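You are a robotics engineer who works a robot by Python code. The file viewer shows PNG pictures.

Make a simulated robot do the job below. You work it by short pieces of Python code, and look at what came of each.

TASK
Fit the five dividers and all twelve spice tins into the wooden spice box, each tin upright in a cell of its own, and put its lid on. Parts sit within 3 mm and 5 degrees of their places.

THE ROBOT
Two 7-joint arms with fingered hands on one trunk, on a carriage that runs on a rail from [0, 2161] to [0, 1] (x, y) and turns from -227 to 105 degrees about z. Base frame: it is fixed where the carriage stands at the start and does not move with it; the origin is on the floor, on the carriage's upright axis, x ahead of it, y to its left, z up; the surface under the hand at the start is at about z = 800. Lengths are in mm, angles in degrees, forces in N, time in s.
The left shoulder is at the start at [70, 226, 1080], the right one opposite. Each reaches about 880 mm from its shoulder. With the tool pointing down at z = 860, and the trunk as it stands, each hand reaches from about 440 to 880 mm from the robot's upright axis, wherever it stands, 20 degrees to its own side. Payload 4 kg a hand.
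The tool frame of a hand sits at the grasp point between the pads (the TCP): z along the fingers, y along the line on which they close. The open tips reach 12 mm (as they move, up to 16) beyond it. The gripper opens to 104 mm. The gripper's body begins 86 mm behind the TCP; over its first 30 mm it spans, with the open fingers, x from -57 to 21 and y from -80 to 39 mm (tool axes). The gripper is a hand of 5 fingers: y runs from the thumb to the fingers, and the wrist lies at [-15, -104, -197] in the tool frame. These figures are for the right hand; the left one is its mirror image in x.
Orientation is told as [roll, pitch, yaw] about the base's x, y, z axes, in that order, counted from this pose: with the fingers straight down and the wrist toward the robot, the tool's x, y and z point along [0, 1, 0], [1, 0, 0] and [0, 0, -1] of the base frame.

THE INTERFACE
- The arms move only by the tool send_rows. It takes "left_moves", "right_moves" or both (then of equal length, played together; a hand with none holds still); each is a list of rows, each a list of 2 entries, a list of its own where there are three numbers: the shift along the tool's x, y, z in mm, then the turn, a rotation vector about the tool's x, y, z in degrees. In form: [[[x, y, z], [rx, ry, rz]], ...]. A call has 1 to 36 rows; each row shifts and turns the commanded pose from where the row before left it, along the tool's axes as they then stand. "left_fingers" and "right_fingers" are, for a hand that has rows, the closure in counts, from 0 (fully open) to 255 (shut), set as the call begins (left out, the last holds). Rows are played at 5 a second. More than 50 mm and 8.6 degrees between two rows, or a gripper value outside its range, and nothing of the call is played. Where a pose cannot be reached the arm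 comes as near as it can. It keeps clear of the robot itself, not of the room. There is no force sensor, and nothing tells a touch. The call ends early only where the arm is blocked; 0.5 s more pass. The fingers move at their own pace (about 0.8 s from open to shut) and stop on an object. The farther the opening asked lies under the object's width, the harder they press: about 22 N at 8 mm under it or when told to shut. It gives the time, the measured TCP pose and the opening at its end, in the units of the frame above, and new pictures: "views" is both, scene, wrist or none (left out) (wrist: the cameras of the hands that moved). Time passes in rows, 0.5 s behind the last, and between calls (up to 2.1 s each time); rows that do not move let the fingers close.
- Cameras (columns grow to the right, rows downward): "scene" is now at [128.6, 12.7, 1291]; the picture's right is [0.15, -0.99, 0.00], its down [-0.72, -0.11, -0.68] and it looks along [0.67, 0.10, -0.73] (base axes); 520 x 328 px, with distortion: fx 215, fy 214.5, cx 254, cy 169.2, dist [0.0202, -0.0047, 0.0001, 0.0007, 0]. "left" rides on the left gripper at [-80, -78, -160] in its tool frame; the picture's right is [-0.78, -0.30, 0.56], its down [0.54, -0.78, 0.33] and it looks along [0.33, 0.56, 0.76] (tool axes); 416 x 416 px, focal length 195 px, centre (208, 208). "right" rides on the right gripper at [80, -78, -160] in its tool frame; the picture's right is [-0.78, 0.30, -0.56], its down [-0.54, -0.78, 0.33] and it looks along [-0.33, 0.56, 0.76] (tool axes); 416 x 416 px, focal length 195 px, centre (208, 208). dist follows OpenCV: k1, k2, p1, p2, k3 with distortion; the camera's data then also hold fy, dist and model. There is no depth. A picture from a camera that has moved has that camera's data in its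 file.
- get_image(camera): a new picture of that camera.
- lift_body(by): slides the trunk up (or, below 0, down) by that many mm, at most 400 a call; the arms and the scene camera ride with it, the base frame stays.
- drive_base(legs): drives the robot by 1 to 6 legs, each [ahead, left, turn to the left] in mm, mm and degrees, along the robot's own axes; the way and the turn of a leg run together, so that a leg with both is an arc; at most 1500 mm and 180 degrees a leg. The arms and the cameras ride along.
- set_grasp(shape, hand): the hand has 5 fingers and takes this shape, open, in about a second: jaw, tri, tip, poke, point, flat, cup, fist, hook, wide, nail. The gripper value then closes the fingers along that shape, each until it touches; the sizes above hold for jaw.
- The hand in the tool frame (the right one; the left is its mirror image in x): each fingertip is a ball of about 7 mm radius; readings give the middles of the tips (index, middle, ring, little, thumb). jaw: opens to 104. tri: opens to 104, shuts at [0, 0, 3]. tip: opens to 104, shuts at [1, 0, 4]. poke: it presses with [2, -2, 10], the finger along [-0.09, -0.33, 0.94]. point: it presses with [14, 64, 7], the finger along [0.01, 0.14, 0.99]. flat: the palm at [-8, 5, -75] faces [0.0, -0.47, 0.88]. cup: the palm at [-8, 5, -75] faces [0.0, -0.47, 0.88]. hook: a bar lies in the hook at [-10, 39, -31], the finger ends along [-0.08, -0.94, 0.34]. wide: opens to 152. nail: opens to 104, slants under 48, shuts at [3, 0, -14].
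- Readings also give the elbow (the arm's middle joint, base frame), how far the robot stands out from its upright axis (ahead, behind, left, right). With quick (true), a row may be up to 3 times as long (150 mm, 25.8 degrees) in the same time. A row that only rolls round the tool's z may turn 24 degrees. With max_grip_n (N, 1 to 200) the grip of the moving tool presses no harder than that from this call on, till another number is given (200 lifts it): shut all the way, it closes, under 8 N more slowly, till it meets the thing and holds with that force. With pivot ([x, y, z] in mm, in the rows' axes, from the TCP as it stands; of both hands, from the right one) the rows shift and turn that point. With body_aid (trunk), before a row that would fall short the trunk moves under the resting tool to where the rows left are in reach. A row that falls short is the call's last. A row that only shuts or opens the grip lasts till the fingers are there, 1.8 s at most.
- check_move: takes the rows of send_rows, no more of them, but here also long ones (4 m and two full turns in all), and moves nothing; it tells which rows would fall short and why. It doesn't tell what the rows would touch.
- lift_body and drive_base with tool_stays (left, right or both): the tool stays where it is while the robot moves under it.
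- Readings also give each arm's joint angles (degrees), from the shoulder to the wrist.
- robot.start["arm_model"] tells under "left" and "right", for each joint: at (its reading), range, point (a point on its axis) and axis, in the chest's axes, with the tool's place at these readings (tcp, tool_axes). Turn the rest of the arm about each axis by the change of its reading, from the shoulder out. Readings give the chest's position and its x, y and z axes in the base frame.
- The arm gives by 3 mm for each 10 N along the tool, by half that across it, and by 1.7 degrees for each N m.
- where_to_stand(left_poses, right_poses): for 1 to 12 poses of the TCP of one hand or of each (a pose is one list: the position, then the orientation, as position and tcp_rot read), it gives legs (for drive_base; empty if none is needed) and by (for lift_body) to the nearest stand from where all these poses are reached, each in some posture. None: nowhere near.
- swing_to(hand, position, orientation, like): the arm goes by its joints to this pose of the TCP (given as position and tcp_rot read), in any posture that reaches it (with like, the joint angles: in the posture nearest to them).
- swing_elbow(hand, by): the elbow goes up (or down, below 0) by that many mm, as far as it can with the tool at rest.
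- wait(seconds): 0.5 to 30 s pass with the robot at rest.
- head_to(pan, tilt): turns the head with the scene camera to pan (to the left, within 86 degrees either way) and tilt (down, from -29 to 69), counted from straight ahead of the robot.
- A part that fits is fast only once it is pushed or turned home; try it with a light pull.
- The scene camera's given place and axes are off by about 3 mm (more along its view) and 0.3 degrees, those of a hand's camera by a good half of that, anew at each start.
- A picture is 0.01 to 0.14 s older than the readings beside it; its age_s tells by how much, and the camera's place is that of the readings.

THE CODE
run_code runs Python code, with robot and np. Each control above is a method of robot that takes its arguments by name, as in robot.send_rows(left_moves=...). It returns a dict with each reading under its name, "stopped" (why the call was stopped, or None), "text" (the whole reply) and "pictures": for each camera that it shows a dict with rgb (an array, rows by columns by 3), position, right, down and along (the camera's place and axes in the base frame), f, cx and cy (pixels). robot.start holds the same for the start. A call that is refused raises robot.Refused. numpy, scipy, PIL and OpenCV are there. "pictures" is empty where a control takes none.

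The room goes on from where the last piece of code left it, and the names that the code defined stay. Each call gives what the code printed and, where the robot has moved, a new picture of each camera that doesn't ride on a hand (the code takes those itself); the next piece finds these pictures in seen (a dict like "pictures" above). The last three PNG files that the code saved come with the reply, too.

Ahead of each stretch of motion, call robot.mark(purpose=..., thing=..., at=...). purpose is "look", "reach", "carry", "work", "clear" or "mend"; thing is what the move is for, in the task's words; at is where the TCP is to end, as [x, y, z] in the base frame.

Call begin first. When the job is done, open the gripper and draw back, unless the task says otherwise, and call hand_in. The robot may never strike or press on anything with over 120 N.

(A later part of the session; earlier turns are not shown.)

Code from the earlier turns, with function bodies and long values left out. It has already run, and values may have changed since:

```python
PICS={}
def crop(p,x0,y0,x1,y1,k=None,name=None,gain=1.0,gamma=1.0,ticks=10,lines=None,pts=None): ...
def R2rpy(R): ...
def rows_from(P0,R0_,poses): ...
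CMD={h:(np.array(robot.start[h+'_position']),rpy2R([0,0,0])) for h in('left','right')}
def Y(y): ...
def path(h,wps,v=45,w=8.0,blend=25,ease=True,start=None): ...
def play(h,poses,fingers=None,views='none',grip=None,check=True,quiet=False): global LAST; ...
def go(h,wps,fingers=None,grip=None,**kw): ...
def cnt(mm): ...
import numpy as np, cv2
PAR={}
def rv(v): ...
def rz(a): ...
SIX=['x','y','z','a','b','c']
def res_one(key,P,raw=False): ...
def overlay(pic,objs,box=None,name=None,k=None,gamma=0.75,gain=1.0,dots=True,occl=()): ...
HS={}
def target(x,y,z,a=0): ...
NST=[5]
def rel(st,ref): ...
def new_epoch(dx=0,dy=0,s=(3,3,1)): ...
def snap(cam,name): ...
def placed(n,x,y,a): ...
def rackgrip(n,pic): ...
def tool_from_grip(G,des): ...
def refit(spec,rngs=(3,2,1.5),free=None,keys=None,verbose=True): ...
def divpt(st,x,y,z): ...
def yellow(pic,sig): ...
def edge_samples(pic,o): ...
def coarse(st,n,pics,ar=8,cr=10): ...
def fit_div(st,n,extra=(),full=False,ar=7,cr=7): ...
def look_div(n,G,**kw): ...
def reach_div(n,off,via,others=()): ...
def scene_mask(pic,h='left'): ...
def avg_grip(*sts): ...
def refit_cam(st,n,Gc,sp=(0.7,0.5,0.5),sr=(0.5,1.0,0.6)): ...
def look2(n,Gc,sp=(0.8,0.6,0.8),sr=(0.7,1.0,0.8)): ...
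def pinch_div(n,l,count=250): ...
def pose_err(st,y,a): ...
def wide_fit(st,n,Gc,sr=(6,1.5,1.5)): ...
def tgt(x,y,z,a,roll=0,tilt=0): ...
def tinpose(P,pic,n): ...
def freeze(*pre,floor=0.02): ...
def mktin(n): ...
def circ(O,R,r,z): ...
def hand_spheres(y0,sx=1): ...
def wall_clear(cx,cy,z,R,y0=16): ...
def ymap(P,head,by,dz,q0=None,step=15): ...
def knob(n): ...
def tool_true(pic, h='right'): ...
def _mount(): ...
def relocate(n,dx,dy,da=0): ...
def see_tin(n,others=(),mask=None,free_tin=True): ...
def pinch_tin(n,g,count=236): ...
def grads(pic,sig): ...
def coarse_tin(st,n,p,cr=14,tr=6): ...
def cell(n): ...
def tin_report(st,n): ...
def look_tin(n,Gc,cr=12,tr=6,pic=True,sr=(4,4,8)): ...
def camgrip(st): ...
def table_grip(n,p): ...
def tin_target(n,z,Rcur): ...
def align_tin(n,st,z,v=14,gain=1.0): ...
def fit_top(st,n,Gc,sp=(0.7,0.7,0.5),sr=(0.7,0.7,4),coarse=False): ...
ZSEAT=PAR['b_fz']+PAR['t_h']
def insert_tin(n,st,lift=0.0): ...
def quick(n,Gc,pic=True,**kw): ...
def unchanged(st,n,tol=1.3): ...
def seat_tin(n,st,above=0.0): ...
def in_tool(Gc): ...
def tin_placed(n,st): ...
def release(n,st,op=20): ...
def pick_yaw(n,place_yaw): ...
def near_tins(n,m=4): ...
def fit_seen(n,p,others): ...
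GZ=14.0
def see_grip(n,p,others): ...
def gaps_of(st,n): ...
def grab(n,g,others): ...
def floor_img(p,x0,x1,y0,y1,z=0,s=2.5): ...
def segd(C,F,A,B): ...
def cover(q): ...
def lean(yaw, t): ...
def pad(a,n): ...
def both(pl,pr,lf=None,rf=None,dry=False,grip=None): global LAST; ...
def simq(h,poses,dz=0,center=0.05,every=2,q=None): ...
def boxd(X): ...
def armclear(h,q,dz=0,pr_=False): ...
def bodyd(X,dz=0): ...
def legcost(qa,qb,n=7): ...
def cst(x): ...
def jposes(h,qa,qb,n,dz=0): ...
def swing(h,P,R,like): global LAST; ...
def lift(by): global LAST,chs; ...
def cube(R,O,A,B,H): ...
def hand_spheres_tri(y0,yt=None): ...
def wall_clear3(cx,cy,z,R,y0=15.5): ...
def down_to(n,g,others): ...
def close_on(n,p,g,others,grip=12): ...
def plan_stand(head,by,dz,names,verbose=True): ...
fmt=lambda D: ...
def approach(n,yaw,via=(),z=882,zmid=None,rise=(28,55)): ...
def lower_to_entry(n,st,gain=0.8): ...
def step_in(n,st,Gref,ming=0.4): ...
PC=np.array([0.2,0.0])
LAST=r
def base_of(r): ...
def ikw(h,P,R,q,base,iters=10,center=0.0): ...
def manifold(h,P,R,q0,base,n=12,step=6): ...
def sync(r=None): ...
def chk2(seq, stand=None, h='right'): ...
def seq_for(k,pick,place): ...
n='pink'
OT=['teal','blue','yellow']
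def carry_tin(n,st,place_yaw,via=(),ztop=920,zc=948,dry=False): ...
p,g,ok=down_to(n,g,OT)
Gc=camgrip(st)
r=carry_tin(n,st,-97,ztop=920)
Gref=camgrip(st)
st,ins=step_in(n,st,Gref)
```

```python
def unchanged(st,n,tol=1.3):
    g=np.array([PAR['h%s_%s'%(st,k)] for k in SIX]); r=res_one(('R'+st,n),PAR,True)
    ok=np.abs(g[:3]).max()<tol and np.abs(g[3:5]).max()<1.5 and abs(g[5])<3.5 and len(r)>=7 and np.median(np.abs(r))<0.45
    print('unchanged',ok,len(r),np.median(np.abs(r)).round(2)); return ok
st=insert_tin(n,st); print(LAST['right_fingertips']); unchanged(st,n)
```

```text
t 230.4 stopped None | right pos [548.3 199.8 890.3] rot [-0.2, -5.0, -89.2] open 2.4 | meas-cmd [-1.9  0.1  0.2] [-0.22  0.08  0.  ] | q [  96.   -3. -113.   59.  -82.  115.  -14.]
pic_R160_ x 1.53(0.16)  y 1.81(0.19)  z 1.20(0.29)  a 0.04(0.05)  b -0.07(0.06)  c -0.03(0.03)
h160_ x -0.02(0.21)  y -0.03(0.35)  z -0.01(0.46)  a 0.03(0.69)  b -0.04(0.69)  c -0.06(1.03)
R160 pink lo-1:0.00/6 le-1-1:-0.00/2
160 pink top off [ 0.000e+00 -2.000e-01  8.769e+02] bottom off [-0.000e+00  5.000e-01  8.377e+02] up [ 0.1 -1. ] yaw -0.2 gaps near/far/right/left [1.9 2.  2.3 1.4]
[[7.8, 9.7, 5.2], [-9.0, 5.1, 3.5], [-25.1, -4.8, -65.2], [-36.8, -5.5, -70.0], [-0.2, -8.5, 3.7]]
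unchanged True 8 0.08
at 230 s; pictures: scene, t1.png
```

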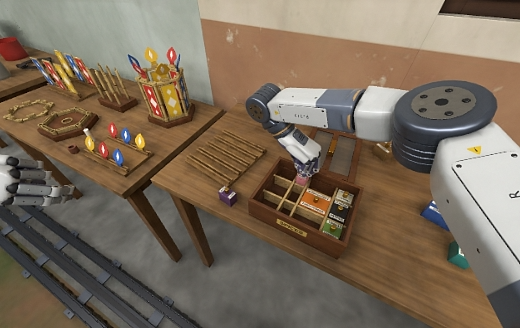

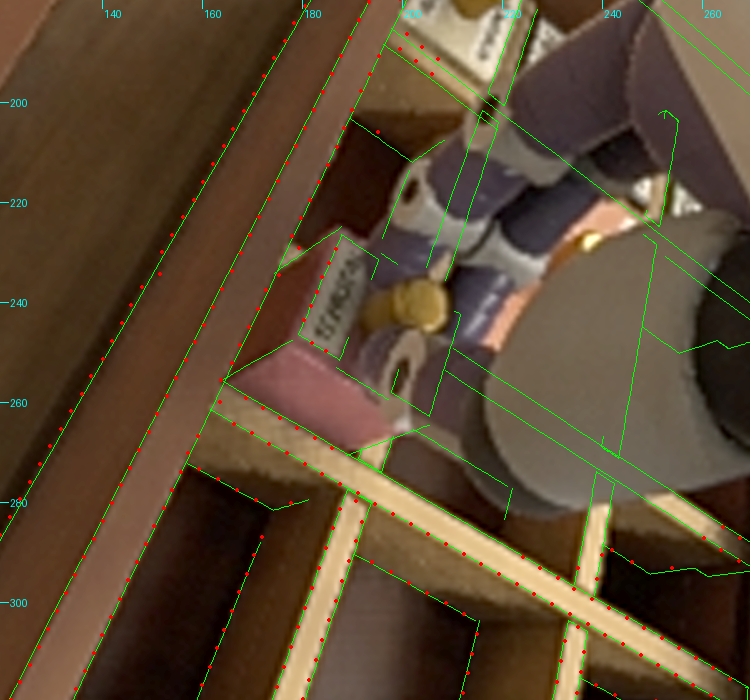

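```python
def finish(n,st,Gref,above=0.5,op=18):
    r=seat_tin(n,st,above); print(r['right_fingertips']); st=quick(n,Gref); ok=unchanged(st,n,2.0)
    z=HS[st](PAR)[1][2]
    if ok and z<ZSEAT+above+2.6:
        r=release(n,st,op); print(r['right_fingertips']); NST[0]+=1; p='R%d'%NST[0]; snap('right',p)
        crop(PICS[p],120,180,270,320,k=5,name='a.png',gamma=0.75); return st,True
    print('NOT RELEASED'); return st,False
st,done=finish(n,st,Gref)
```

```text
t 231.7 stopped None | right pos [548.3 198.8 865.6] rot [-0.1, -5.0, -89.2] open 2.3 | meas-cmd [-1.9 -1.1  1.8] [-0.22 -0.02  0.01] | q [  92.   -3. -111.   58.  -86.  115.  -14.]
[[7.8, 9.7, 5.2], [-8.5, 5.9, 4.0], [-25.1, -4.8, -65.2], [-36.8, -5.5, -70.0], [-0.2, -8.5, 3.7]]
pic_R161_ x 2.45(0.13)  y 0.70(0.16)  z 1.72(0.29)  a 0.08(0.05)  b -0.01(0.06)  c -0.02(0.03)
h161_ x -0.11(0.21)  y 0.21(0.35)  z 0.04(0.46)  a -0.04(0.69)  b 0.01(0.69)  c 0.39(1.02)
R161 pink lo-1:-0.02/6 le-1-1:-0.01/2
161 pink top off [-4.000e-01 -7.000e-01  8.525e+02] bottom off [-3.000e-01  1.000e-01  8.132e+02] up [-0.  -1.1] yaw 0.9 gaps near/far/right/left [1.5 2.1 1.7 1.6]
unchanged True 8 0.04
t 233.3 stopped None | right pos [548.7 198.4 864.9] rot [-0.2, -5.0, -89.2] open 19.2 | meas-cmd [-1.5 -1.5  1.1] [-0.22  0.08  0.  ] | q [  92.   -3. -111.   58.  -86.  115.  -14.]
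[[8.8, 15.8, 4.2], [-8.8, 17.5, 3.6], [-25.5, -6.9, -54.7], [-35.4, -9.7, -63.0], [0.1, -16.6, 3.4]]
at 233 s; pictures: scene, t2.png, a.png
```

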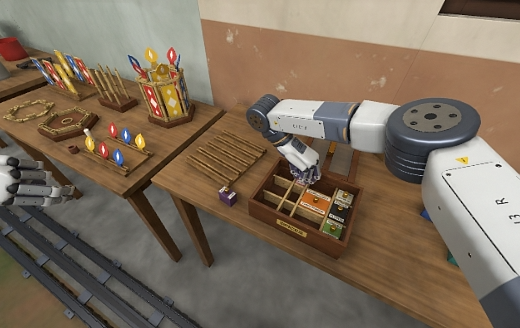

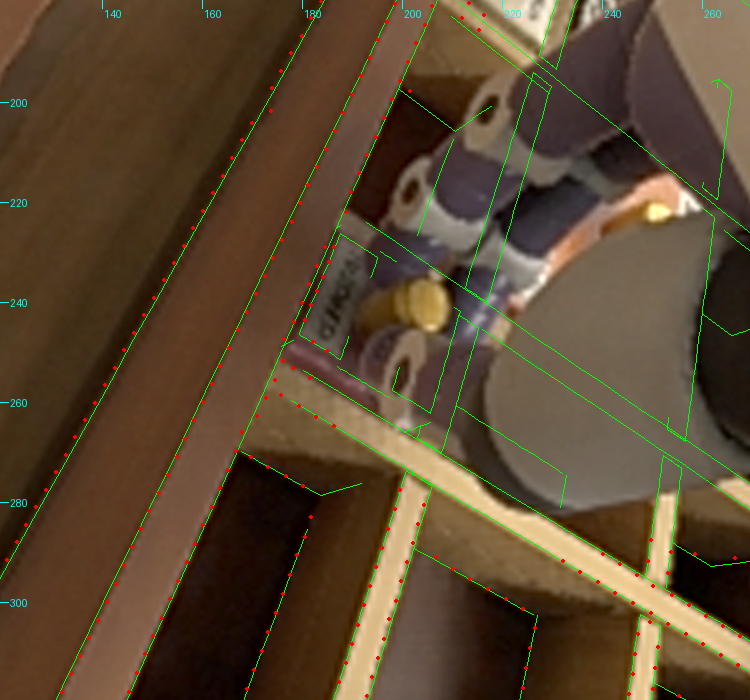

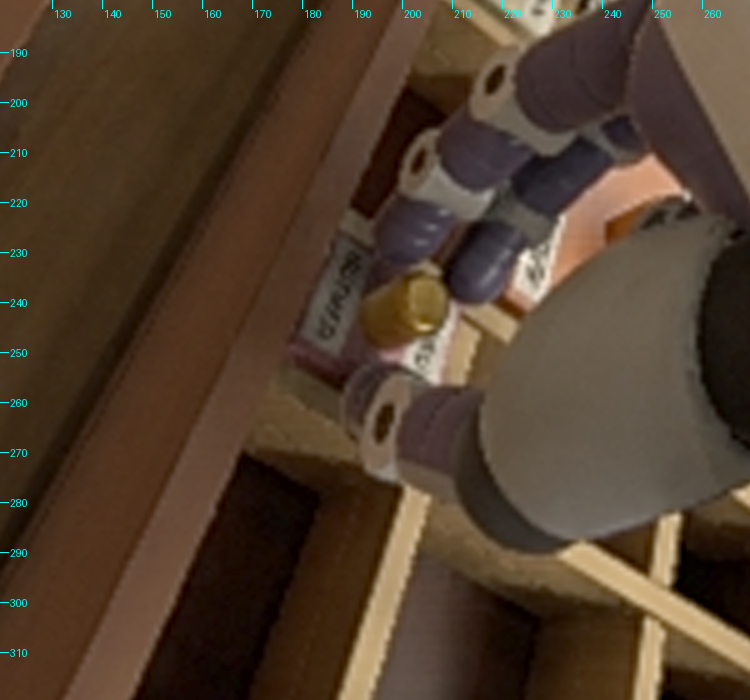

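```python
def chk3(k,pick,place,tilt=5,stand=None):
    seq=seq_for(k,pick,place); poses=[(CMD['right'][0]+[0,0,55],Y(R2rpy(CMD['right'][1])[2]))]+[(np.array(s[:3],float),Y(s[3])) for s in seq[:5]]
    C=target(*cell(k),0,0)[1]; Rt=Y(place)@rv([-tilt,0,0])
    poses+=[(np.r_[C[:2],z],Rt) for z in(925,900,862,895)]+[(np.r_[C[:2],925],Y(place))]
    t=robot.check_move(right_moves=rows_from(*CMD['right'],poses))['text']
    return 'ok' if 'every row is in reach' in t else t.split('\n')[0][28:150]
print(R2rpy(Y(-89)@rv([-5,0,0])),R2rpy(CMD['right'][1]))
for pl_ in(-80,-90,-100):
    print(pl_,[chk3('teal',pl_-97,pl_,t) for t in(5,7)])
    print('   wall',[round(wall_clear3(*cell('teal'),z,Y(pl_)@rv([-5,0,0]),14.5),1) for z in(865,868)])
for pl_ in(-85,-95): print('blue',chk3('blue',pl_-15,pl_,6))
```

```text
[  0.  -5. -89.] [ -0.11446926  -4.77786881 -89.20742003]
-80 ['ok', 'ok']
   wall [np.float64(0.1), np.float64(2.0)]
-90 ['ok', 'ok']
   wall [np.float64(-0.2), np.float64(1.7)]
-100 ['ok', " row 7, 8, 9, 10 (row 7: the arm would meet the robot's body; short by 6.0 mm and 2.0 degrees; another posture of the arm "]
   wall [np.float64(0.1), np.float64(2.0)]
blue ok
blue ok
at 233 s; pictures: scene
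```

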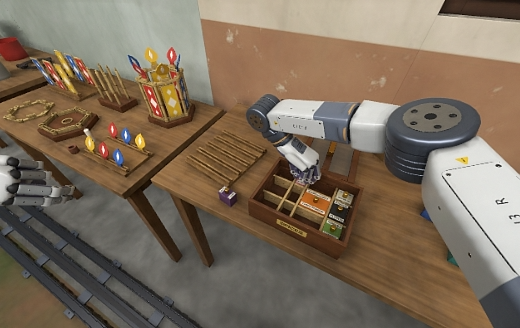

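```python
def approach(n,yaw,via=(),z=882,zmid=None):
    K=knob(n); Pc,Rc=CMD['right']; y0=(R2rpy(Rc)[2]+250)%360-250
    robot.mark(purpose='reach',thing=n+' spice tin',at=[float(K[0]),float(K[1]),853.])
    up=[(Pc+[0,0,26],Rc),(Pc+[0,0,55],Y(y0))]
    if not via:
        via=[list((Pc+(K-Pc)*f)[:2])+[925,y0+(yaw-y0)*f] for f in(0.3,0.65)]
    return path('right',up+[(np.array(w[:3],float),Y(w[3])) for w in via]+[(np.r_[K[:2],zmid or z+26],Y(yaw)),(np.r_[K[:2],z],Y(yaw))],v=[20,32]+[46]*len(via)+[44,22],w=8.2)
def reach_for(n,yaw,OT,via=()):
    poses=approach(n,yaw,via)
    # fingers stay narrow inside the box, open on the way
    k=next(i for i,(P,R) in enumerate(poses) if P[2]>900)
    r=play('right',poses,fingers=cnt(OPEN))
    p,g=see_tin(n,OT); rr=res_one((p,n),PAR,True)
    overlay(p,[n]+OT,box=(100,140,300,330),k=4,name='c.png')
    return p,g,(abs(g[0])<7 and abs(g[1])<7 and 35<g[2]<53 and len(rr)>=12 and np.median(np.abs(rr))<0.5)
OPEN=20
n='teal'; yaw=pick_yaw(n,-86)-180; print(yaw); OT=['blue','yellow']
p,g,ok=reach_for(n,yaw,OT); print(ok)
```

```text
-182.98122321972866
t 237.1 stopped None | right pos [ 539.2 -210.8  880.5] rot [-0.2, 0.0, 177.0] open 19.7 | meas-cmd [ 0.2  0.6 -1.5] [ 0.2  -0.01 -0.02] | q [ 107.   67. -123.   85.  -59.  104.   37.]
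R163 knob base in tool [-0.44  1.95 42.81]
teal_ x 539.24(0.14)  y -210.93(0.14)  a 82.05(0.29)  A 34.40(0.16)  B 52.30(0.23)
pic_R163_ x 1.11(0.25)  y -1.02(0.23)  z -0.15(0.21)  a -0.04(0.06)  b -0.12(0.06)  c -0.11(0.04)
R163 teal lo+1:-0.28/3 li+1:0.32/2 le+1+1:-0.12/1 le+1-1:0.29/1 ty+1:0.11/1 v+1-1:-0.12/2 lo-1:0.41/9 li-1:-0.28/5 le-1+1:0.07/1 le-1-1:-0.37/1 ty-1:-0.00/1 bx-1:-0.22/9 by-1:0.12/5 v-1+1:0.09/2
True
at 237 s; pictures: scene, c.png
```

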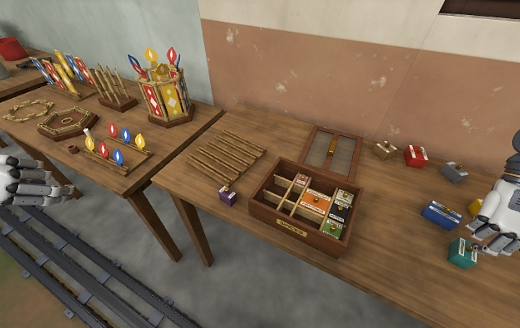

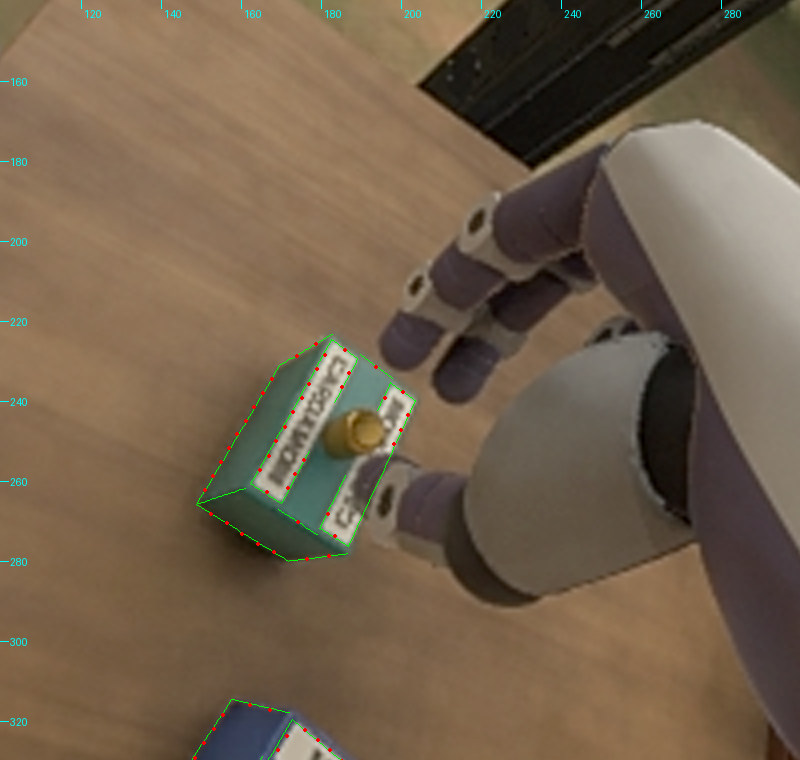

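```python
def down_to(n,g,others):
    Pc,Rc=CMD['right']; d=Rc@np.array([g[0]-PC[0],g[1]-PC[1],0]); dz=Rc[:,2]*(g[2]-GZ-0.3)
    r=go('right',[(Pc+d+dz*0.45,Rc),(Pc+d+dz,Rc)],v=[16,10],fingers=cnt(27))
    p,g=see_tin(n,others)
    rr=res_one((p,n),PAR,True)
    ok=not(abs(g[0]-PC[0])>3 or abs(g[1]-PC[1])>3.5 or len(rr)<12 or np.median(np.abs(rr))>0.45 or not 11<g[2]<17.5)
    overlay(p,[n],box=(120,170,290,320),k=4,name='b.png'); print('there',ok,len(rr))
    return p,g,ok
p,g,ok=down_to(n,g,OT)
if ok: st=close_on(n,p,g,OT,grip=12)
```

```text
t 238.4 stopped None | right pos [ 536.6 -209.6  852.6] rot [-0.2, 0.0, 177.1] open 26.0 | meas-cmd [-0.5  1.1 -0.9] [ 0.2  -0.01  0.08] | q [ 104.   66. -123.   85.  -60.  100.   36.]
R164 knob base in tool [ 0.17 -1.22 13.03]
teal_ x 539.31(0.20)  y -209.20(0.17)  a 81.33(0.32)  A 34.40(0.16)  B 52.30(0.23)
pic_R164_ x 1.08(0.25)  y -0.01(0.27)  z -0.14(0.33)  a -0.06(0.07)  b -0.09(0.06)  c 0.02(0.05)
R164 teal lo+1:-0.57/3 v+1-1:-0.18/1 lo-1:0.73/9 li-1:-0.19/4 le-1-1:-0.26/1 bx-1:0.00/9 by-1:0.24/6 v-1+1:0.14/3
there True 36
t 239.3 stopped None | right pos [ 537.8 -209.1  852.8] rot [-0.2, 0.0, 177.1] open 4.5 | meas-cmd [-0.   1.6 -1.7] [ 0.2  -0.01  0.08] | q [ 104.   66. -123.   85.  -60.  100.   36.]
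[[9.5, 10.4, 4.3], [-9.5, 10.9, 4.0], [-25.5, -6.9, -54.7], [-36.1, -8.4, -62.1], [-0.4, -11.3, 4.6]]
h165_ x -1.06(0.12)  y 2.38(0.14)  z -0.10(0.29)  a -0.37(0.31)  b 0.99(0.32)  c 0.23(0.33)
in tool [array([ 0.4,  1.6, 12.6]), array([-0.8,  0.2])]
at 239 s; pictures: scene, b.png, a.png
```

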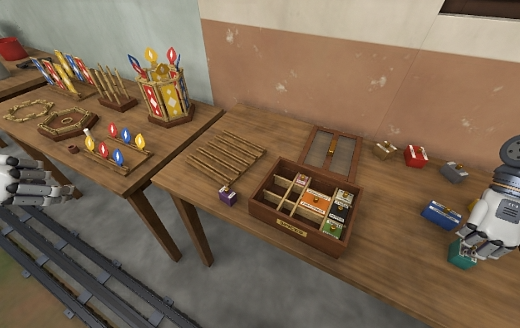

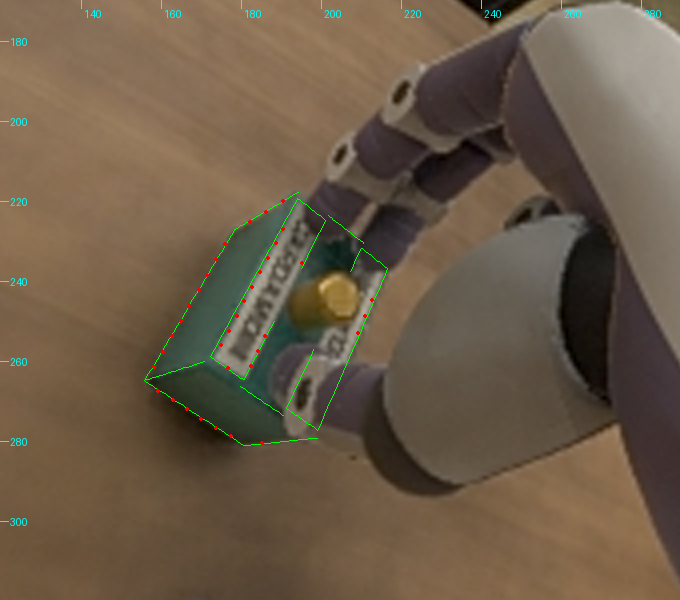

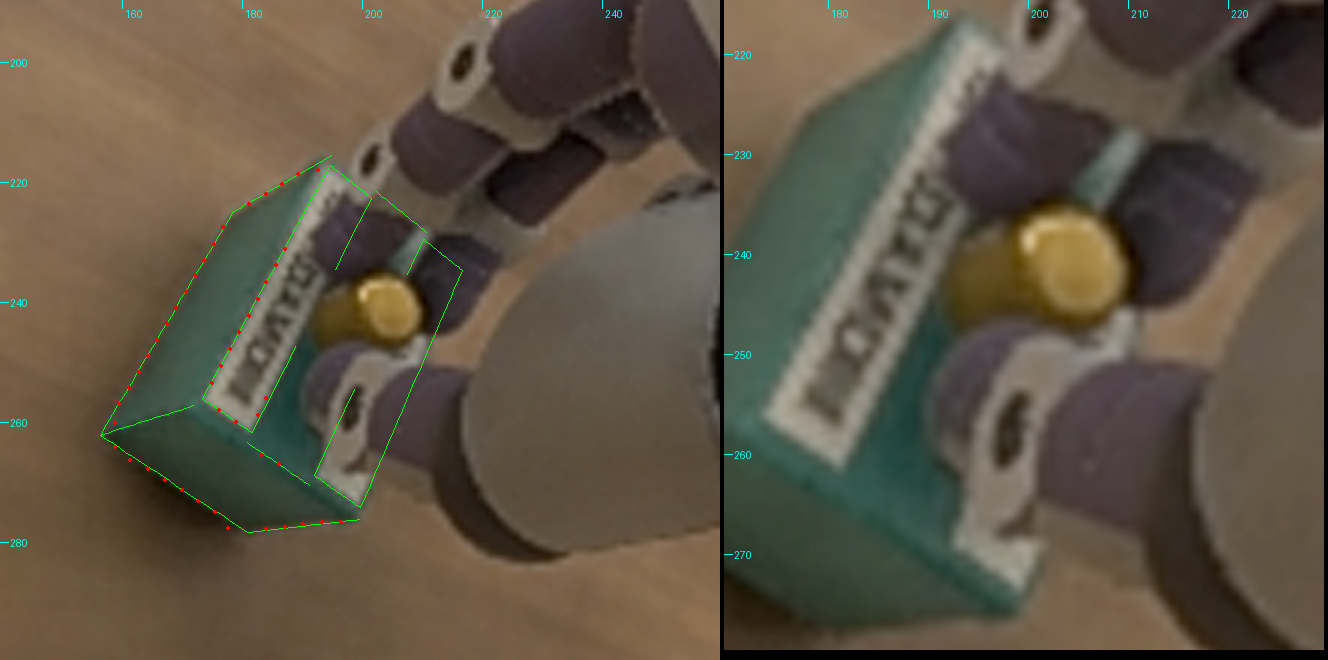

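```python
PC=np.array([0.2,0.8])
Gc=camgrip(st); r=carry_tin(n,st,-86,ztop=920); print(r['right_fingertips'],r['right_elbow'])
st,res=look_tin(n,Gc,tr=9); Gref=camgrip(st); print(in_tool(Gref))
```

```text
place pose [552.4 250.6 933.8] [  0.    0.  -86.1] turn 97
t 243.8 stopped None | right pos [551.7 253.2 935.5] rot [0.1, -0.1, -85.9] open 2.8 | meas-cmd [-0.7  2.6  1.7] [-0.09 -0.11  0.18] | q [ 100.   -9. -112.   50.  -80.  114.  -21.]
[[9.5, 11.0, 4.8], [-8.7, 4.6, 2.3], [-25.5, -5.3, -65.9], [-36.5, -4.9, -71.0], [-0.6, -8.4, 1.8]] [425.9, 56.6, 1181.6]
coarse [61.9 -6.  -3.   0.   0.  -1.5]
h166_ x -0.53(0.24)  y 0.85(0.25)  z -0.24(0.70)  a -5.74(0.30)  b -3.24(0.25)  c 1.32(0.28)
pic_R166_ x 1.68(0.34)  y 1.86(0.26)  z 1.23(0.38)  a -0.06(0.06)  b 0.01(0.08)  c -0.09(0.05)
R166 teal v+1-1:-0.03/4 lo-1:0.04/12 li-1:-0.63/1 le-1-1:-0.03/2 ty-1:0.30/1 bx-1:0.00/13 by-1:0.11/9 v-1+1:0.00/5
166 teal top off [7.000e-01 2.400e+00 9.224e+02] bottom off [-7.000e-01  6.400e+00  8.833e+02] up [ 2.1 -5.8] yaw 1.5 gaps near/far/right/left [ 0.7  2.2  8.  -4.7]
(array([ 0.84306025,  2.54513733, 12.82554941]), array([1.9237881 , 6.14283778]))
at 244 s; pictures: scene, t1.png
```

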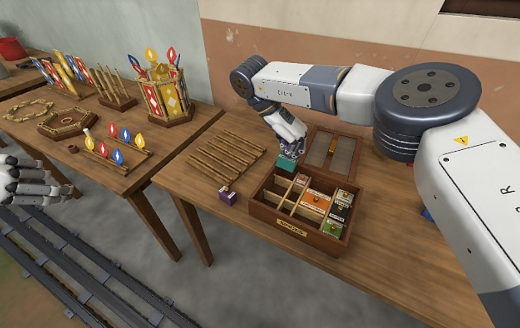

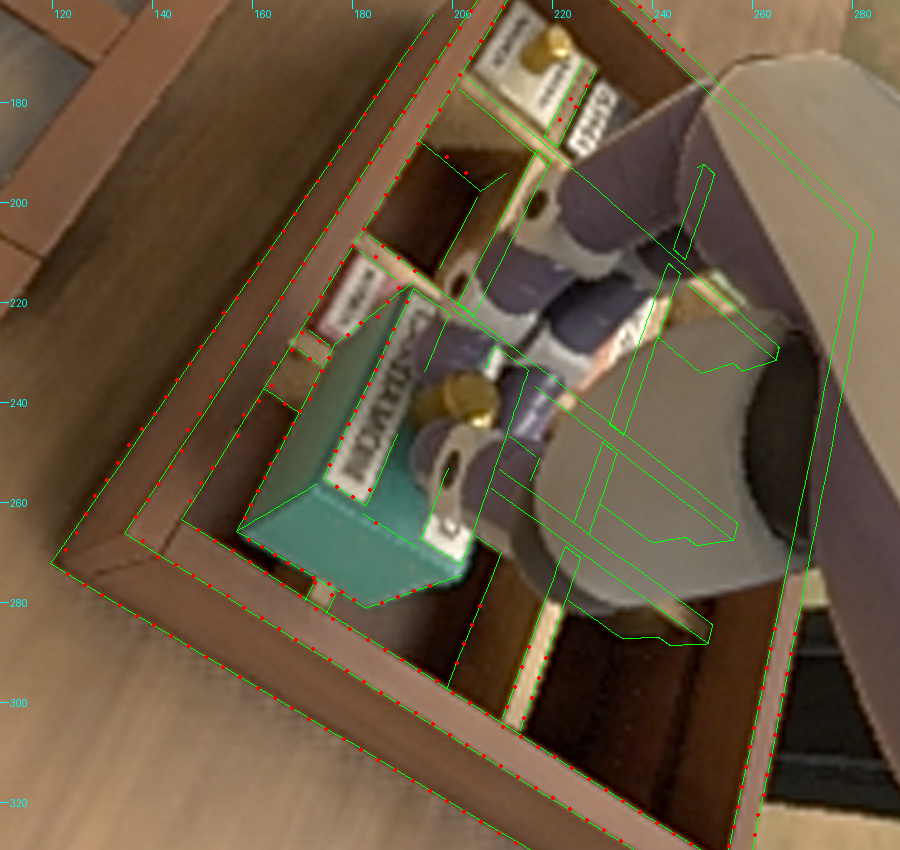

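```python
def lower_to_entry(n,st,gain=0.8):
    z0=HS[st](PAR)[1][2]
    wps=[align_tin(n,st,max(z0-4,897),gain=gain),align_tin(n,st,890.5,gain=gain)] if z0>908 else [align_tin(n,st,890.5,gain=gain)]
    return go('right',wps,v=[7,13][:len(wps)],w=3)
st,ins=step_in(n,st,Gref); print(LAST['right_elbow'])
```

```text
t 245.3 stopped None | right pos [550.2 249.6 903.1] rot [1.3, -4.6, -87.4] open 1.3 | meas-cmd [-1.4  1.1  1.2] [ 0.16 -0.07  0.14] | q [  97.  -13. -116.   45.  -80.  114.  -21.]
[[9.5, 11.0, 4.8], [-8.5, 4.6, 3.3], [-25.5, -5.3, -65.9], [-36.5, -4.9, -71.0], [0.1, -8.6, 2.7]]
pic_R167_ x 2.26(0.27)  y 2.06(0.19)  z -0.43(0.35)  a 0.03(0.05)  b -0.00(0.07)  c -0.08(0.04)
h167_ x 0.02(0.18)  y -0.26(0.31)  z -0.08(0.47)  a 0.09(0.68)  b 0.01(0.69)  c 0.56(0.46)
R167 teal lo-1:-0.01/12 li-1:-0.81/1 le-1-1:0.01/2 ty-1:0.02/1
167 teal top off [  1.   -0.9 890.2] bottom off [8.000e-01 1.000e-01 8.509e+02] up [ 0.4 -1.5] yaw 0.4 gaps near/far/right/left [2.6 1.1 1.9 1.8]
unchanged True 16 0.05
t 246.5 stopped None | right pos [548.8 248.6 889.1] rot [1.1, -4.8, -87.9] open 0.3 | meas-cmd [-2.  -0.  -0.6] [-0.05  0.12 -0.01] | q [  95.  -13. -116.   44.  -81.  114.  -20.]
pic_R168_ x 1.71(0.25)  y 1.18(0.17)  z -0.43(0.34)  a -0.09(0.05)  b 0.02(0.07)  c 0.01(0.04)
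h168_ x -0.00(0.19)  y 0.12(0.31)  z 0.00(0.47)  a 0.01(0.68)  b 0.03(0.69)  c -1.19(0.53)
R168 teal lo-1:0.01/11 li-1:-0.73/1 le-1-1:0.00/2 ty-1:-0.29/1
168 teal top off [-5.000e-01 -1.300e+00  8.763e+02] bottom off [-9.000e-01 -4.000e-01  8.371e+02] up [ 0.7 -1.2] yaw -1.3 gaps near/far/right/left [0.5 2.3 1.2 2. ]
[[7.1, 11.0, 5.5], [-9.6, 3.8, 3.7], [-25.5, -5.3, -65.9], [-36.5, -4.9, -71.0], [0.1, -8.6, 2.7]]
unchanged True 15 0.12
[418.2, 78.9, 1149.2]
at 247 s; pictures: scene, t2.png, t0.png
```

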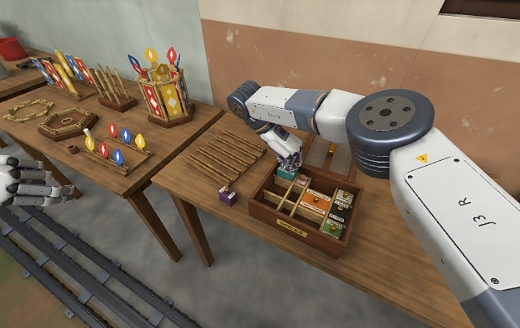

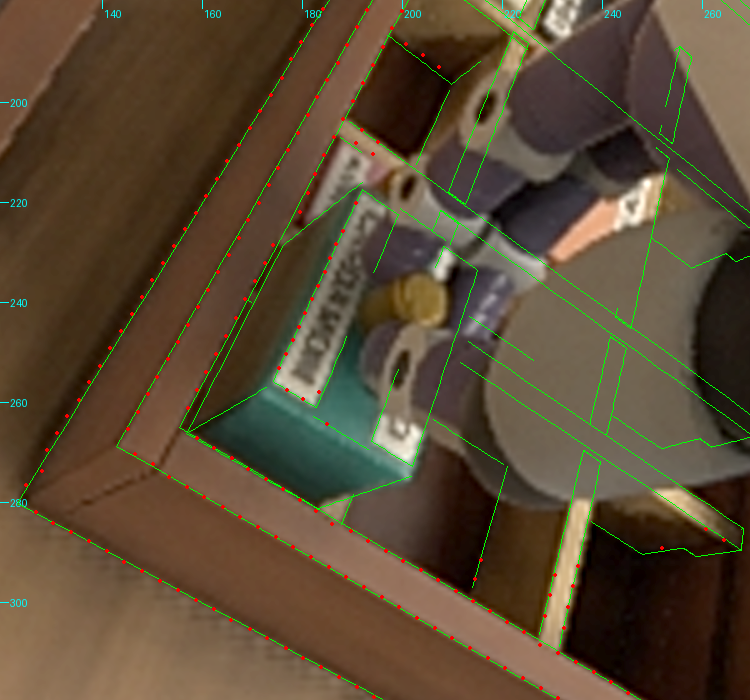

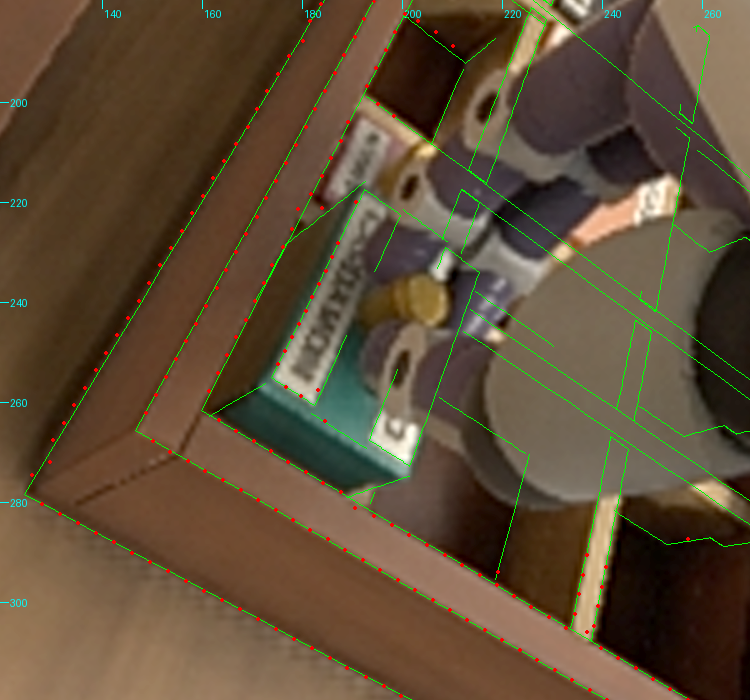

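```python
st,done=finish(n,st,Gref,above=3.5,op=14)
```

```text
t 247.6 stopped None | right pos [549.7 249.4 867.7] rot [1.1, -4.7, -87.9] open 2.1 | meas-cmd [-1.4 -0.1  0.8] [ 0.05  0.13 -0.01] | q [  91.  -13. -112.   43.  -87.  115.  -20.]
[[7.1, 11.0, 5.5], [-9.8, 5.0, 2.2], [-25.5, -5.3, -65.9], [-36.5, -4.9, -71.0], [0.1, -8.6, 2.7]]
pic_R169_ x 2.65(0.23)  y 0.72(0.15)  z -0.00(0.33)  a -0.04(0.05)  b 0.04(0.07)  c -0.10(0.04)
h169_ x 0.16(0.18)  y 0.01(0.31)  z -0.00(0.47)  a 0.00(0.68)  b 0.09(0.69)  c 0.73(0.47)
R169 teal lo-1:0.00/12 li-1:-0.61/1 le-1-1:-0.02/2 ty-1:1.04/1
169 teal top off [ 4.000e-01 -1.300e+00  8.547e+02] bottom off [-0.000e+00 -4.000e-01  8.155e+02] up [ 0.6 -1.3] yaw 0.1 gaps near/far/right/left [2.  2.  1.6 2.3]
unchanged True 16 0.07
t 249.2 stopped None | right pos [549.7 249.6 867.6] rot [1.1, -4.7, -87.9] open 14.4 | meas-cmd [-1.4  0.1  0.7] [ 0.05  0.13 -0.01] | q [  91.  -13. -112.   42.  -87.  115.  -20.]
[[7.6, 14.9, 3.8], [-8.7, 13.4, 3.9], [-25.1, -5.7, -57.8], [-35.7, -7.3, -63.1], [-0.8, -15.2, 3.0]]
at 249 s; pictures: scene, t1.png, a.png
```

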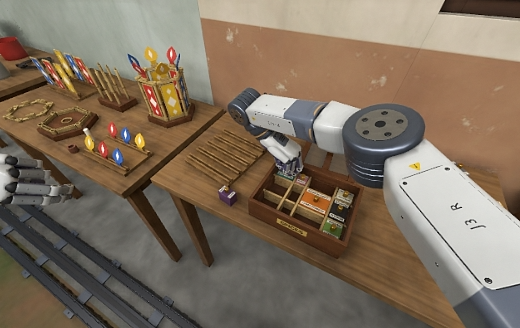

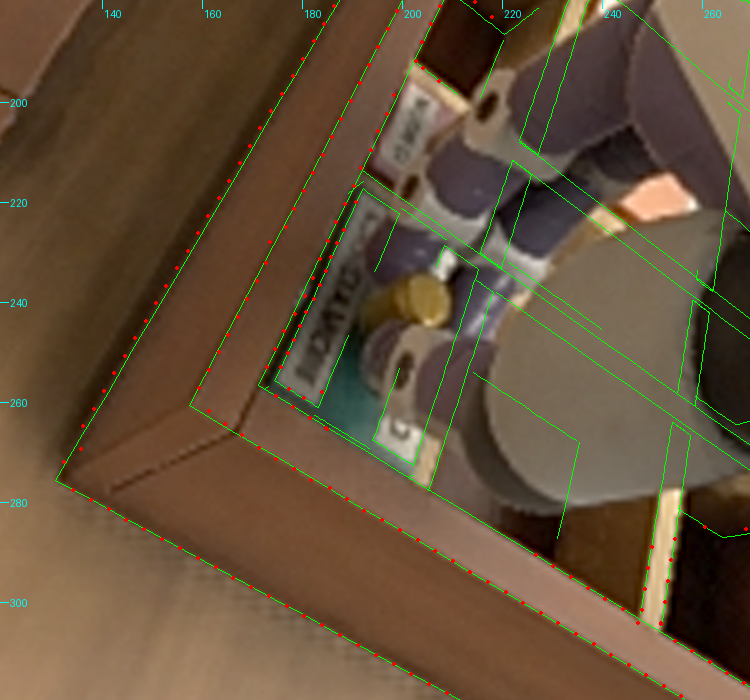

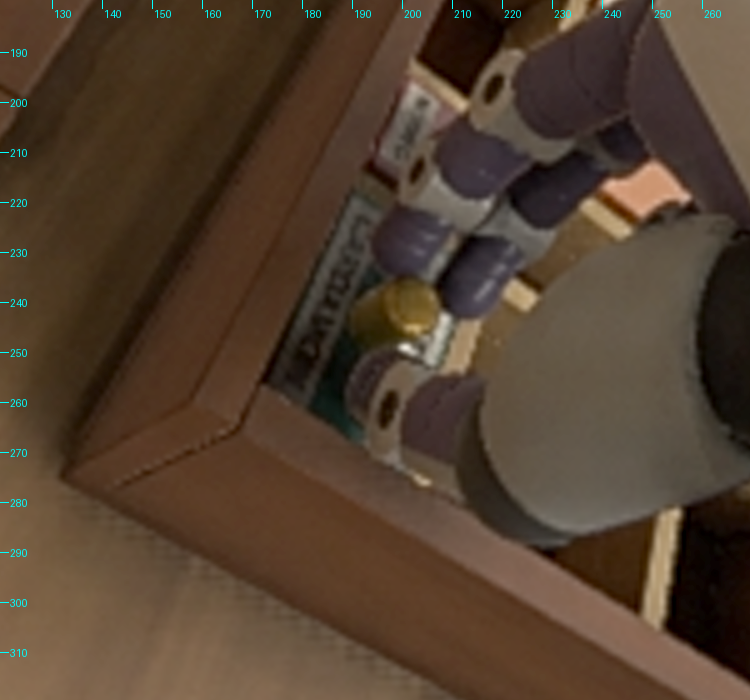

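```python
def reach_for(n,yaw,OT,via=()):
    r=play('right',approach(n,yaw,via))
    p,g=see_tin(n,OT); rr=res_one((p,n),PAR,True)
    overlay(p,[n]+OT,box=(100,140,300,330),k=4,name='c.png')
    return p,g,(abs(g[0])<7 and abs(g[1])<7 and 35<g[2]<53 and len(rr)>=12 and np.median(np.abs(rr))<0.5)
def pick(n,yaw,OT,via=()):
    p,g,ok=reach_for(n,yaw,OT,via)
    if not ok: print('CHECK hover'); return None,p,g
    p,g,ok=down_to(n,g,OT)
    if not ok: print('CHECK down'); return None,p,g
    return close_on(n,p,g,OT,grip=12),p,g
n='blue'; yaw=pick_yaw(n,-92); print(yaw); OT=['yellow','grey','red']
st,p,g=pick(n,yaw,OT)
```

```text
-107.46665708883589
t 252.6 stopped None | right pos [ 633.8 -171.5  884. ] rot [0.0, 0.0, -107.4] open 14.5 | meas-cmd [-0.5 -0.5  2. ] [0.   0.   0.07] | q [ 109.   48. -129.   84.  -89.  102.  -23.]
R171 knob base in tool [-2.99 -0.38 44.52]
blue_ x 633.86(0.17)  y -171.65(0.19)  a -16.91(0.18)  A 34.40(0.16)  B 70.70(0.21)
pic_R171_ x 1.10(0.29)  y -0.17(0.25)  z -1.16(0.24)  a 0.06(0.06)  b -0.06(0.06)  c 0.07(0.06)
R171 blue lo+1:-0.12/13 li+1:0.19/9 le+1+1:-0.51/1 le+1-1:0.34/1 ty+1:0.07/1 bx+1:0.19/12 by+1:-0.40/5 v+1-1:0.28/2 lo-1:0.16/5 li-1:-0.14/6 le-1+1:0.26/1 v-1+1:-0.08/2
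t 253.7 stopped None | right pos [ 631.3 -170.4  853.5] rot [0.0, 0.0, -107.3] open 28.0 | meas-cmd [-0.3 -1.4  1.7] [0.   0.   0.17] | q [ 106.   48. -129.   84.  -90.   99.  -22.]
R172 knob base in tool [ 0.92  0.88 13.27]
blue_ x 633.95(0.18)  y -171.57(0.21)  a -17.62(0.23)  A 34.40(0.16)  B 70.70(0.21)
pic_R172_ x 1.69(0.27)  y -0.21(0.26)  z -0.42(0.25)  a 0.02(0.06)  b -0.09(0.07)  c 0.08(0.07)
R172 blue lo+1:-0.33/12 li+1:0.13/4 le+1+1:-0.29/1 ty+1:0.12/1 bx+1:0.28/13 by+1:-0.39/6 v+1-1:0.14/3 lo-1:0.25/3 v-1+1:-0.06/2
there True 45
t 255.9 stopped None | right pos [ 631.2 -169.9  853.7] rot [0.1, 0.0, -107.3] open 4.5 | meas-cmd [-1.1 -0.7  1.2] [-0.03 -0.1   0.17] | q [ 106.   48. -129.   84.  -90.   99.  -22.]
[[9.0, 11.6, 3.1], [-8.6, 4.1, 2.1], [-24.2, -6.5, -63.1], [-35.6, -7.9, -69.5], [1.0, -8.9, 2.5]]
h173_ x 0.94(0.12)  y -1.75(0.12)  z -0.17(0.28)  a -1.09(0.29)  b -0.25(0.34)  c -1.27(0.20)
in tool [array([ 1.5,  1.9, 13. ]), array([ 0.3, -1.1])]
at 256 s; pictures: scene, c.png, b.png, a.png
```

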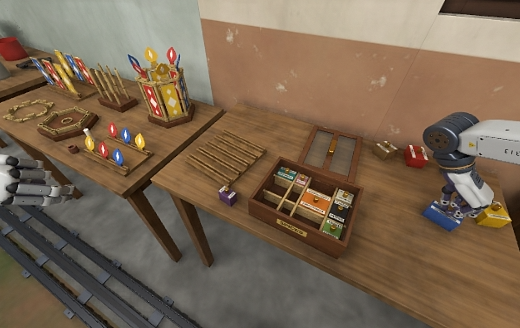

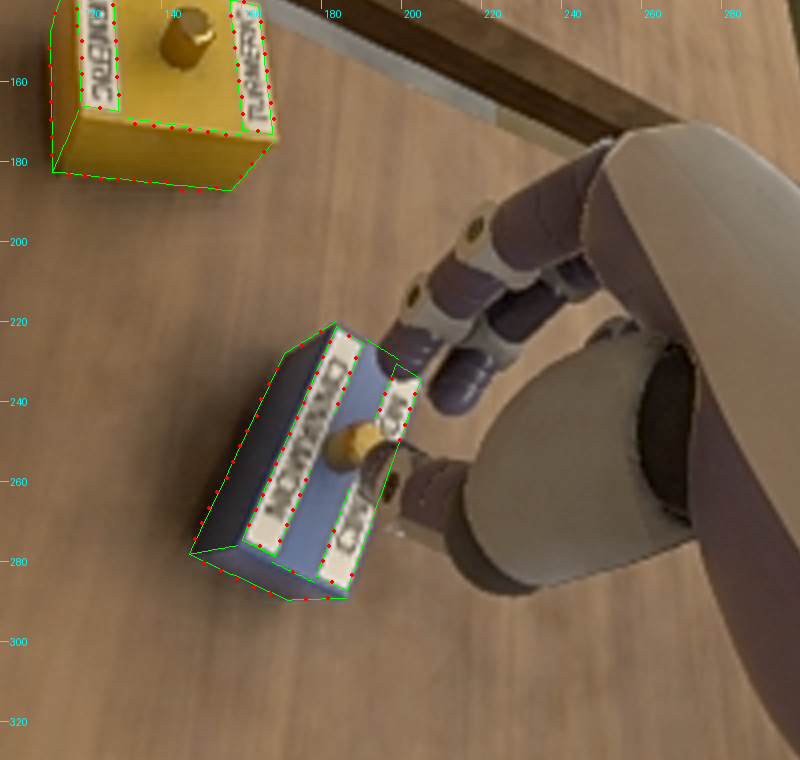

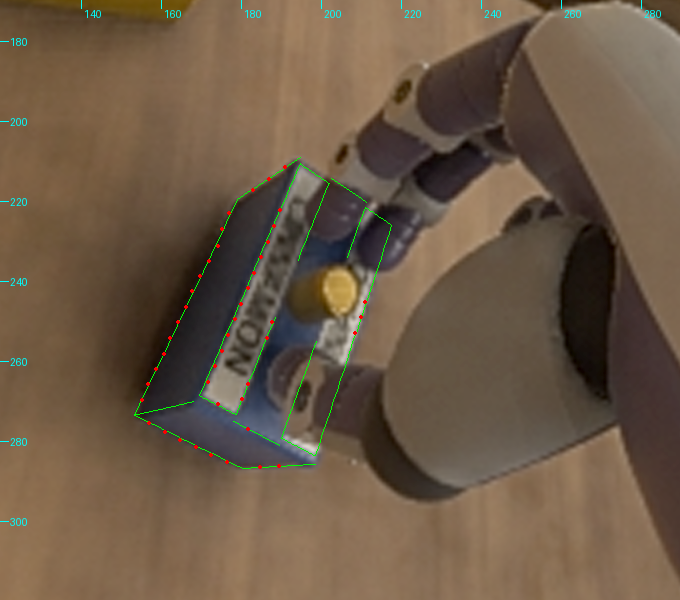

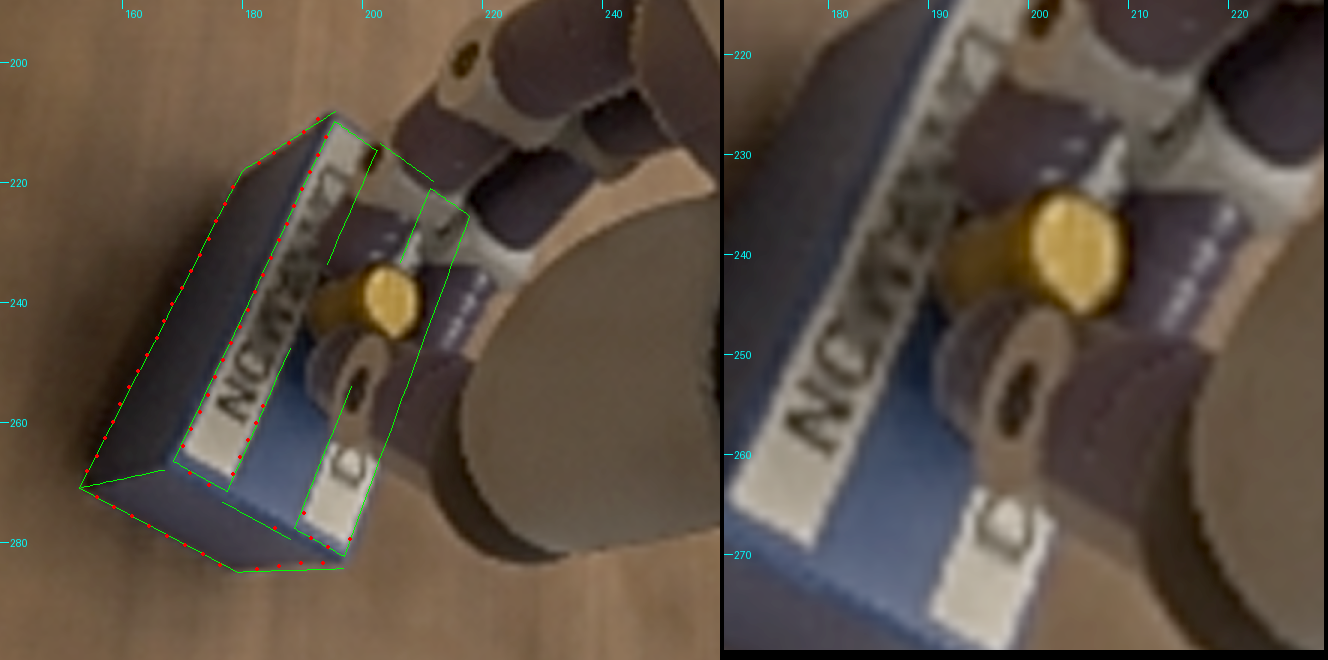

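```python
Gc=camgrip(st); r=carry_tin(n,st,-92,ztop=920); print(r['right_fingertips'],r['right_elbow'])
st,res=look_tin(n,Gc,tr=9); Gref=camgrip(st); print(in_tool(Gref))
```

```text
place pose [548.5 141.3 934.2] [  0.    0.  -90.1] turn 17
t 259.2 stopped None | right pos [548.4 142.6 934.8] rot [-0.1, -0.2, -90.0] open 3.9 | meas-cmd [-0.1  1.3  0.6] [-0.2   0.1   0.11] | q [ 109.    9. -119.   78.  -72.  107.  -11.]
[[9.8, 11.9, 5.4], [-9.0, 3.6, 3.1], [-25.7, -5.1, -65.8], [-36.3, -5.9, -71.0], [1.3, -8.0, 1.8]] [455.8, -51.7, 1231.7]
coarse [90.3  9.   0.  -2.   1.5 -1.5]
h174_ x -1.04(0.23)  y -1.73(0.17)  z -1.23(0.66)  a 7.85(0.27)  b 1.87(0.25)  c -2.86(0.19)
pic_R174_ x 2.24(0.19)  y 1.10(0.30)  z 0.81(0.20)  a 0.03(0.06)  b 0.12(0.05)  c -0.20(0.03)
R174 blue lo+1:-0.18/16 li+1:0.32/4 le+1+1:0.02/2 ty+1:-0.97/3 bx+1:-0.04/17 by+1:-0.36/9 v+1-1:0.07/5 lo-1:0.16/1 le-1+1:0.35/2 v-1+1:-0.12/5
174 blue top off [ 1.000e-01 -0.000e+00  9.199e+02] bottom off [ -1.1   4.5 880.9] up [ 1.8 -6.6] yaw -3.0 gaps near/far/right/left [-1.1  1.1  5.8 -3.2]
(array([ 0.35876862,  3.66703823, 14.2198383 ]), array([1.71859907, 6.82803943]))
at 259 s; pictures: scene, t0.png
```

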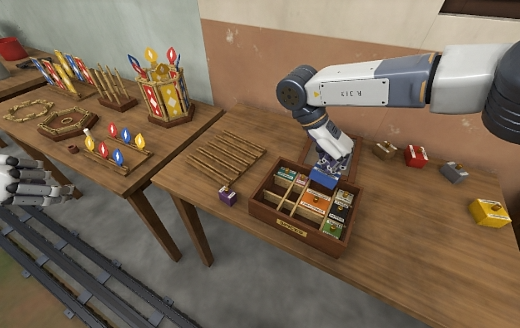

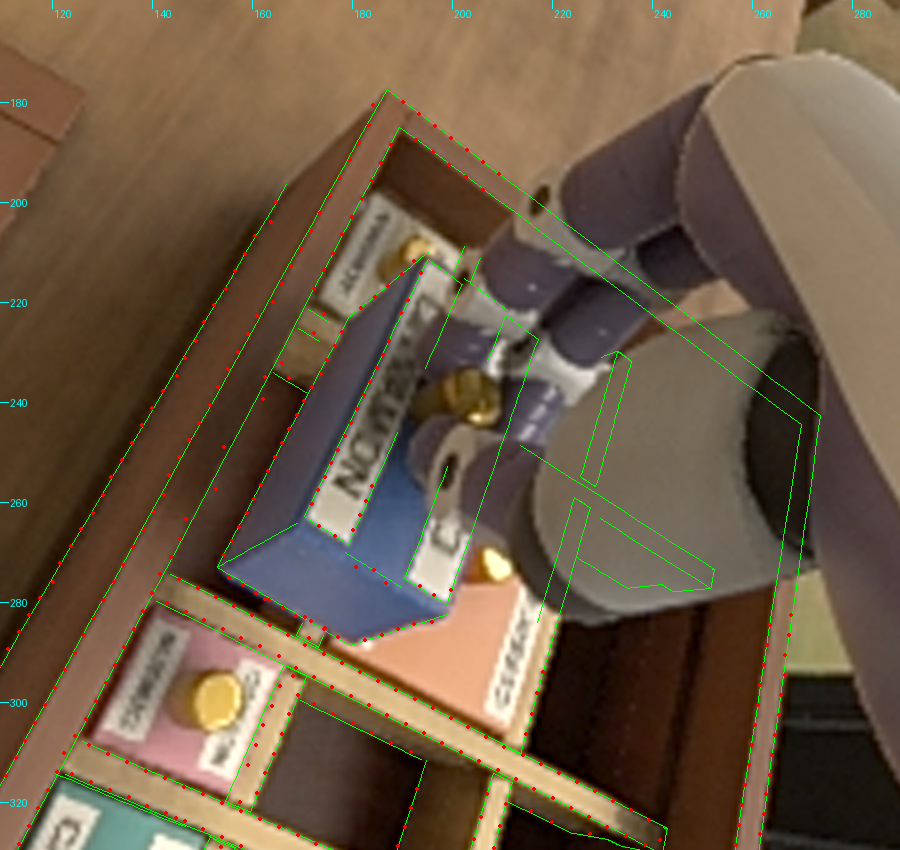

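```python
def step_in(n,st,Gref,ming=0.3,gain=0.9):
    r=lower_to_entry(n,st,gain); print(r['right_fingertips'])
    st=quick(n,Gref); G=gaps_of(st,n); ok=unchanged(st,n)
    g=G[0]; play_=min(g[0]+g[1],g[2]+g[3])
    if ok and (g.min()>ming or (g.min()>-1 and G[1]>850.5)) and play_>2.2 and abs(G[2])<2 and G[1]>847.8:
        st=insert_tin(n,st); print(LAST['right_fingertips']); ok=unchanged(st,n); return st,ok and gaps_of(st,n)[1]<842
    print('NOT INSERTED'); return st,False
st,ins=step_in(n,st,Gref); print(ins,LAST['right_elbow'])
```

```text
t 260.7 stopped None | right pos [547.2 143.4 906.1] rot [1.4, -6.0, -87.0] open 3.5 | meas-cmd [-0.7  1.   1.6] [0.01 0.07 0.03] | q [ 106.    5. -122.   76.  -75.  108.  -11.]
[[10.4, 11.1, 4.4], [-9.0, 3.6, 3.1], [-25.7, -5.1, -65.8], [-36.3, -5.9, -71.0], [1.3, -8.0, 1.8]]
pic_R175_ x 1.34(0.15)  y 0.97(0.26)  z 0.56(0.22)  a -0.01(0.06)  b -0.06(0.05)  c -0.04(0.03)
h175_ x 0.36(0.19)  y -0.14(0.26)  z -0.08(0.47)  a -0.22(0.62)  b 0.19(0.64)  c 6.65(0.31)
R175 blue lo+1:-0.03/18 li+1:0.60/2 le+1+1:0.04/2 ty+1:-1.09/3 le-1+1:0.13/2
175 blue top off [-4.000e-01 -7.000e-01  8.919e+02] bottom off [-6.000e-01 -3.000e-01  8.526e+02] up [ 0.3 -0.7] yaw 6.6 gaps near/far/right/left [-2.6 -1.3 -0.1  0.5]
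unchanged False 27 0.07
NOT INSERTED
False [456.1, -22.8, 1214.9]
at 261 s; pictures: scene, t1.png
```

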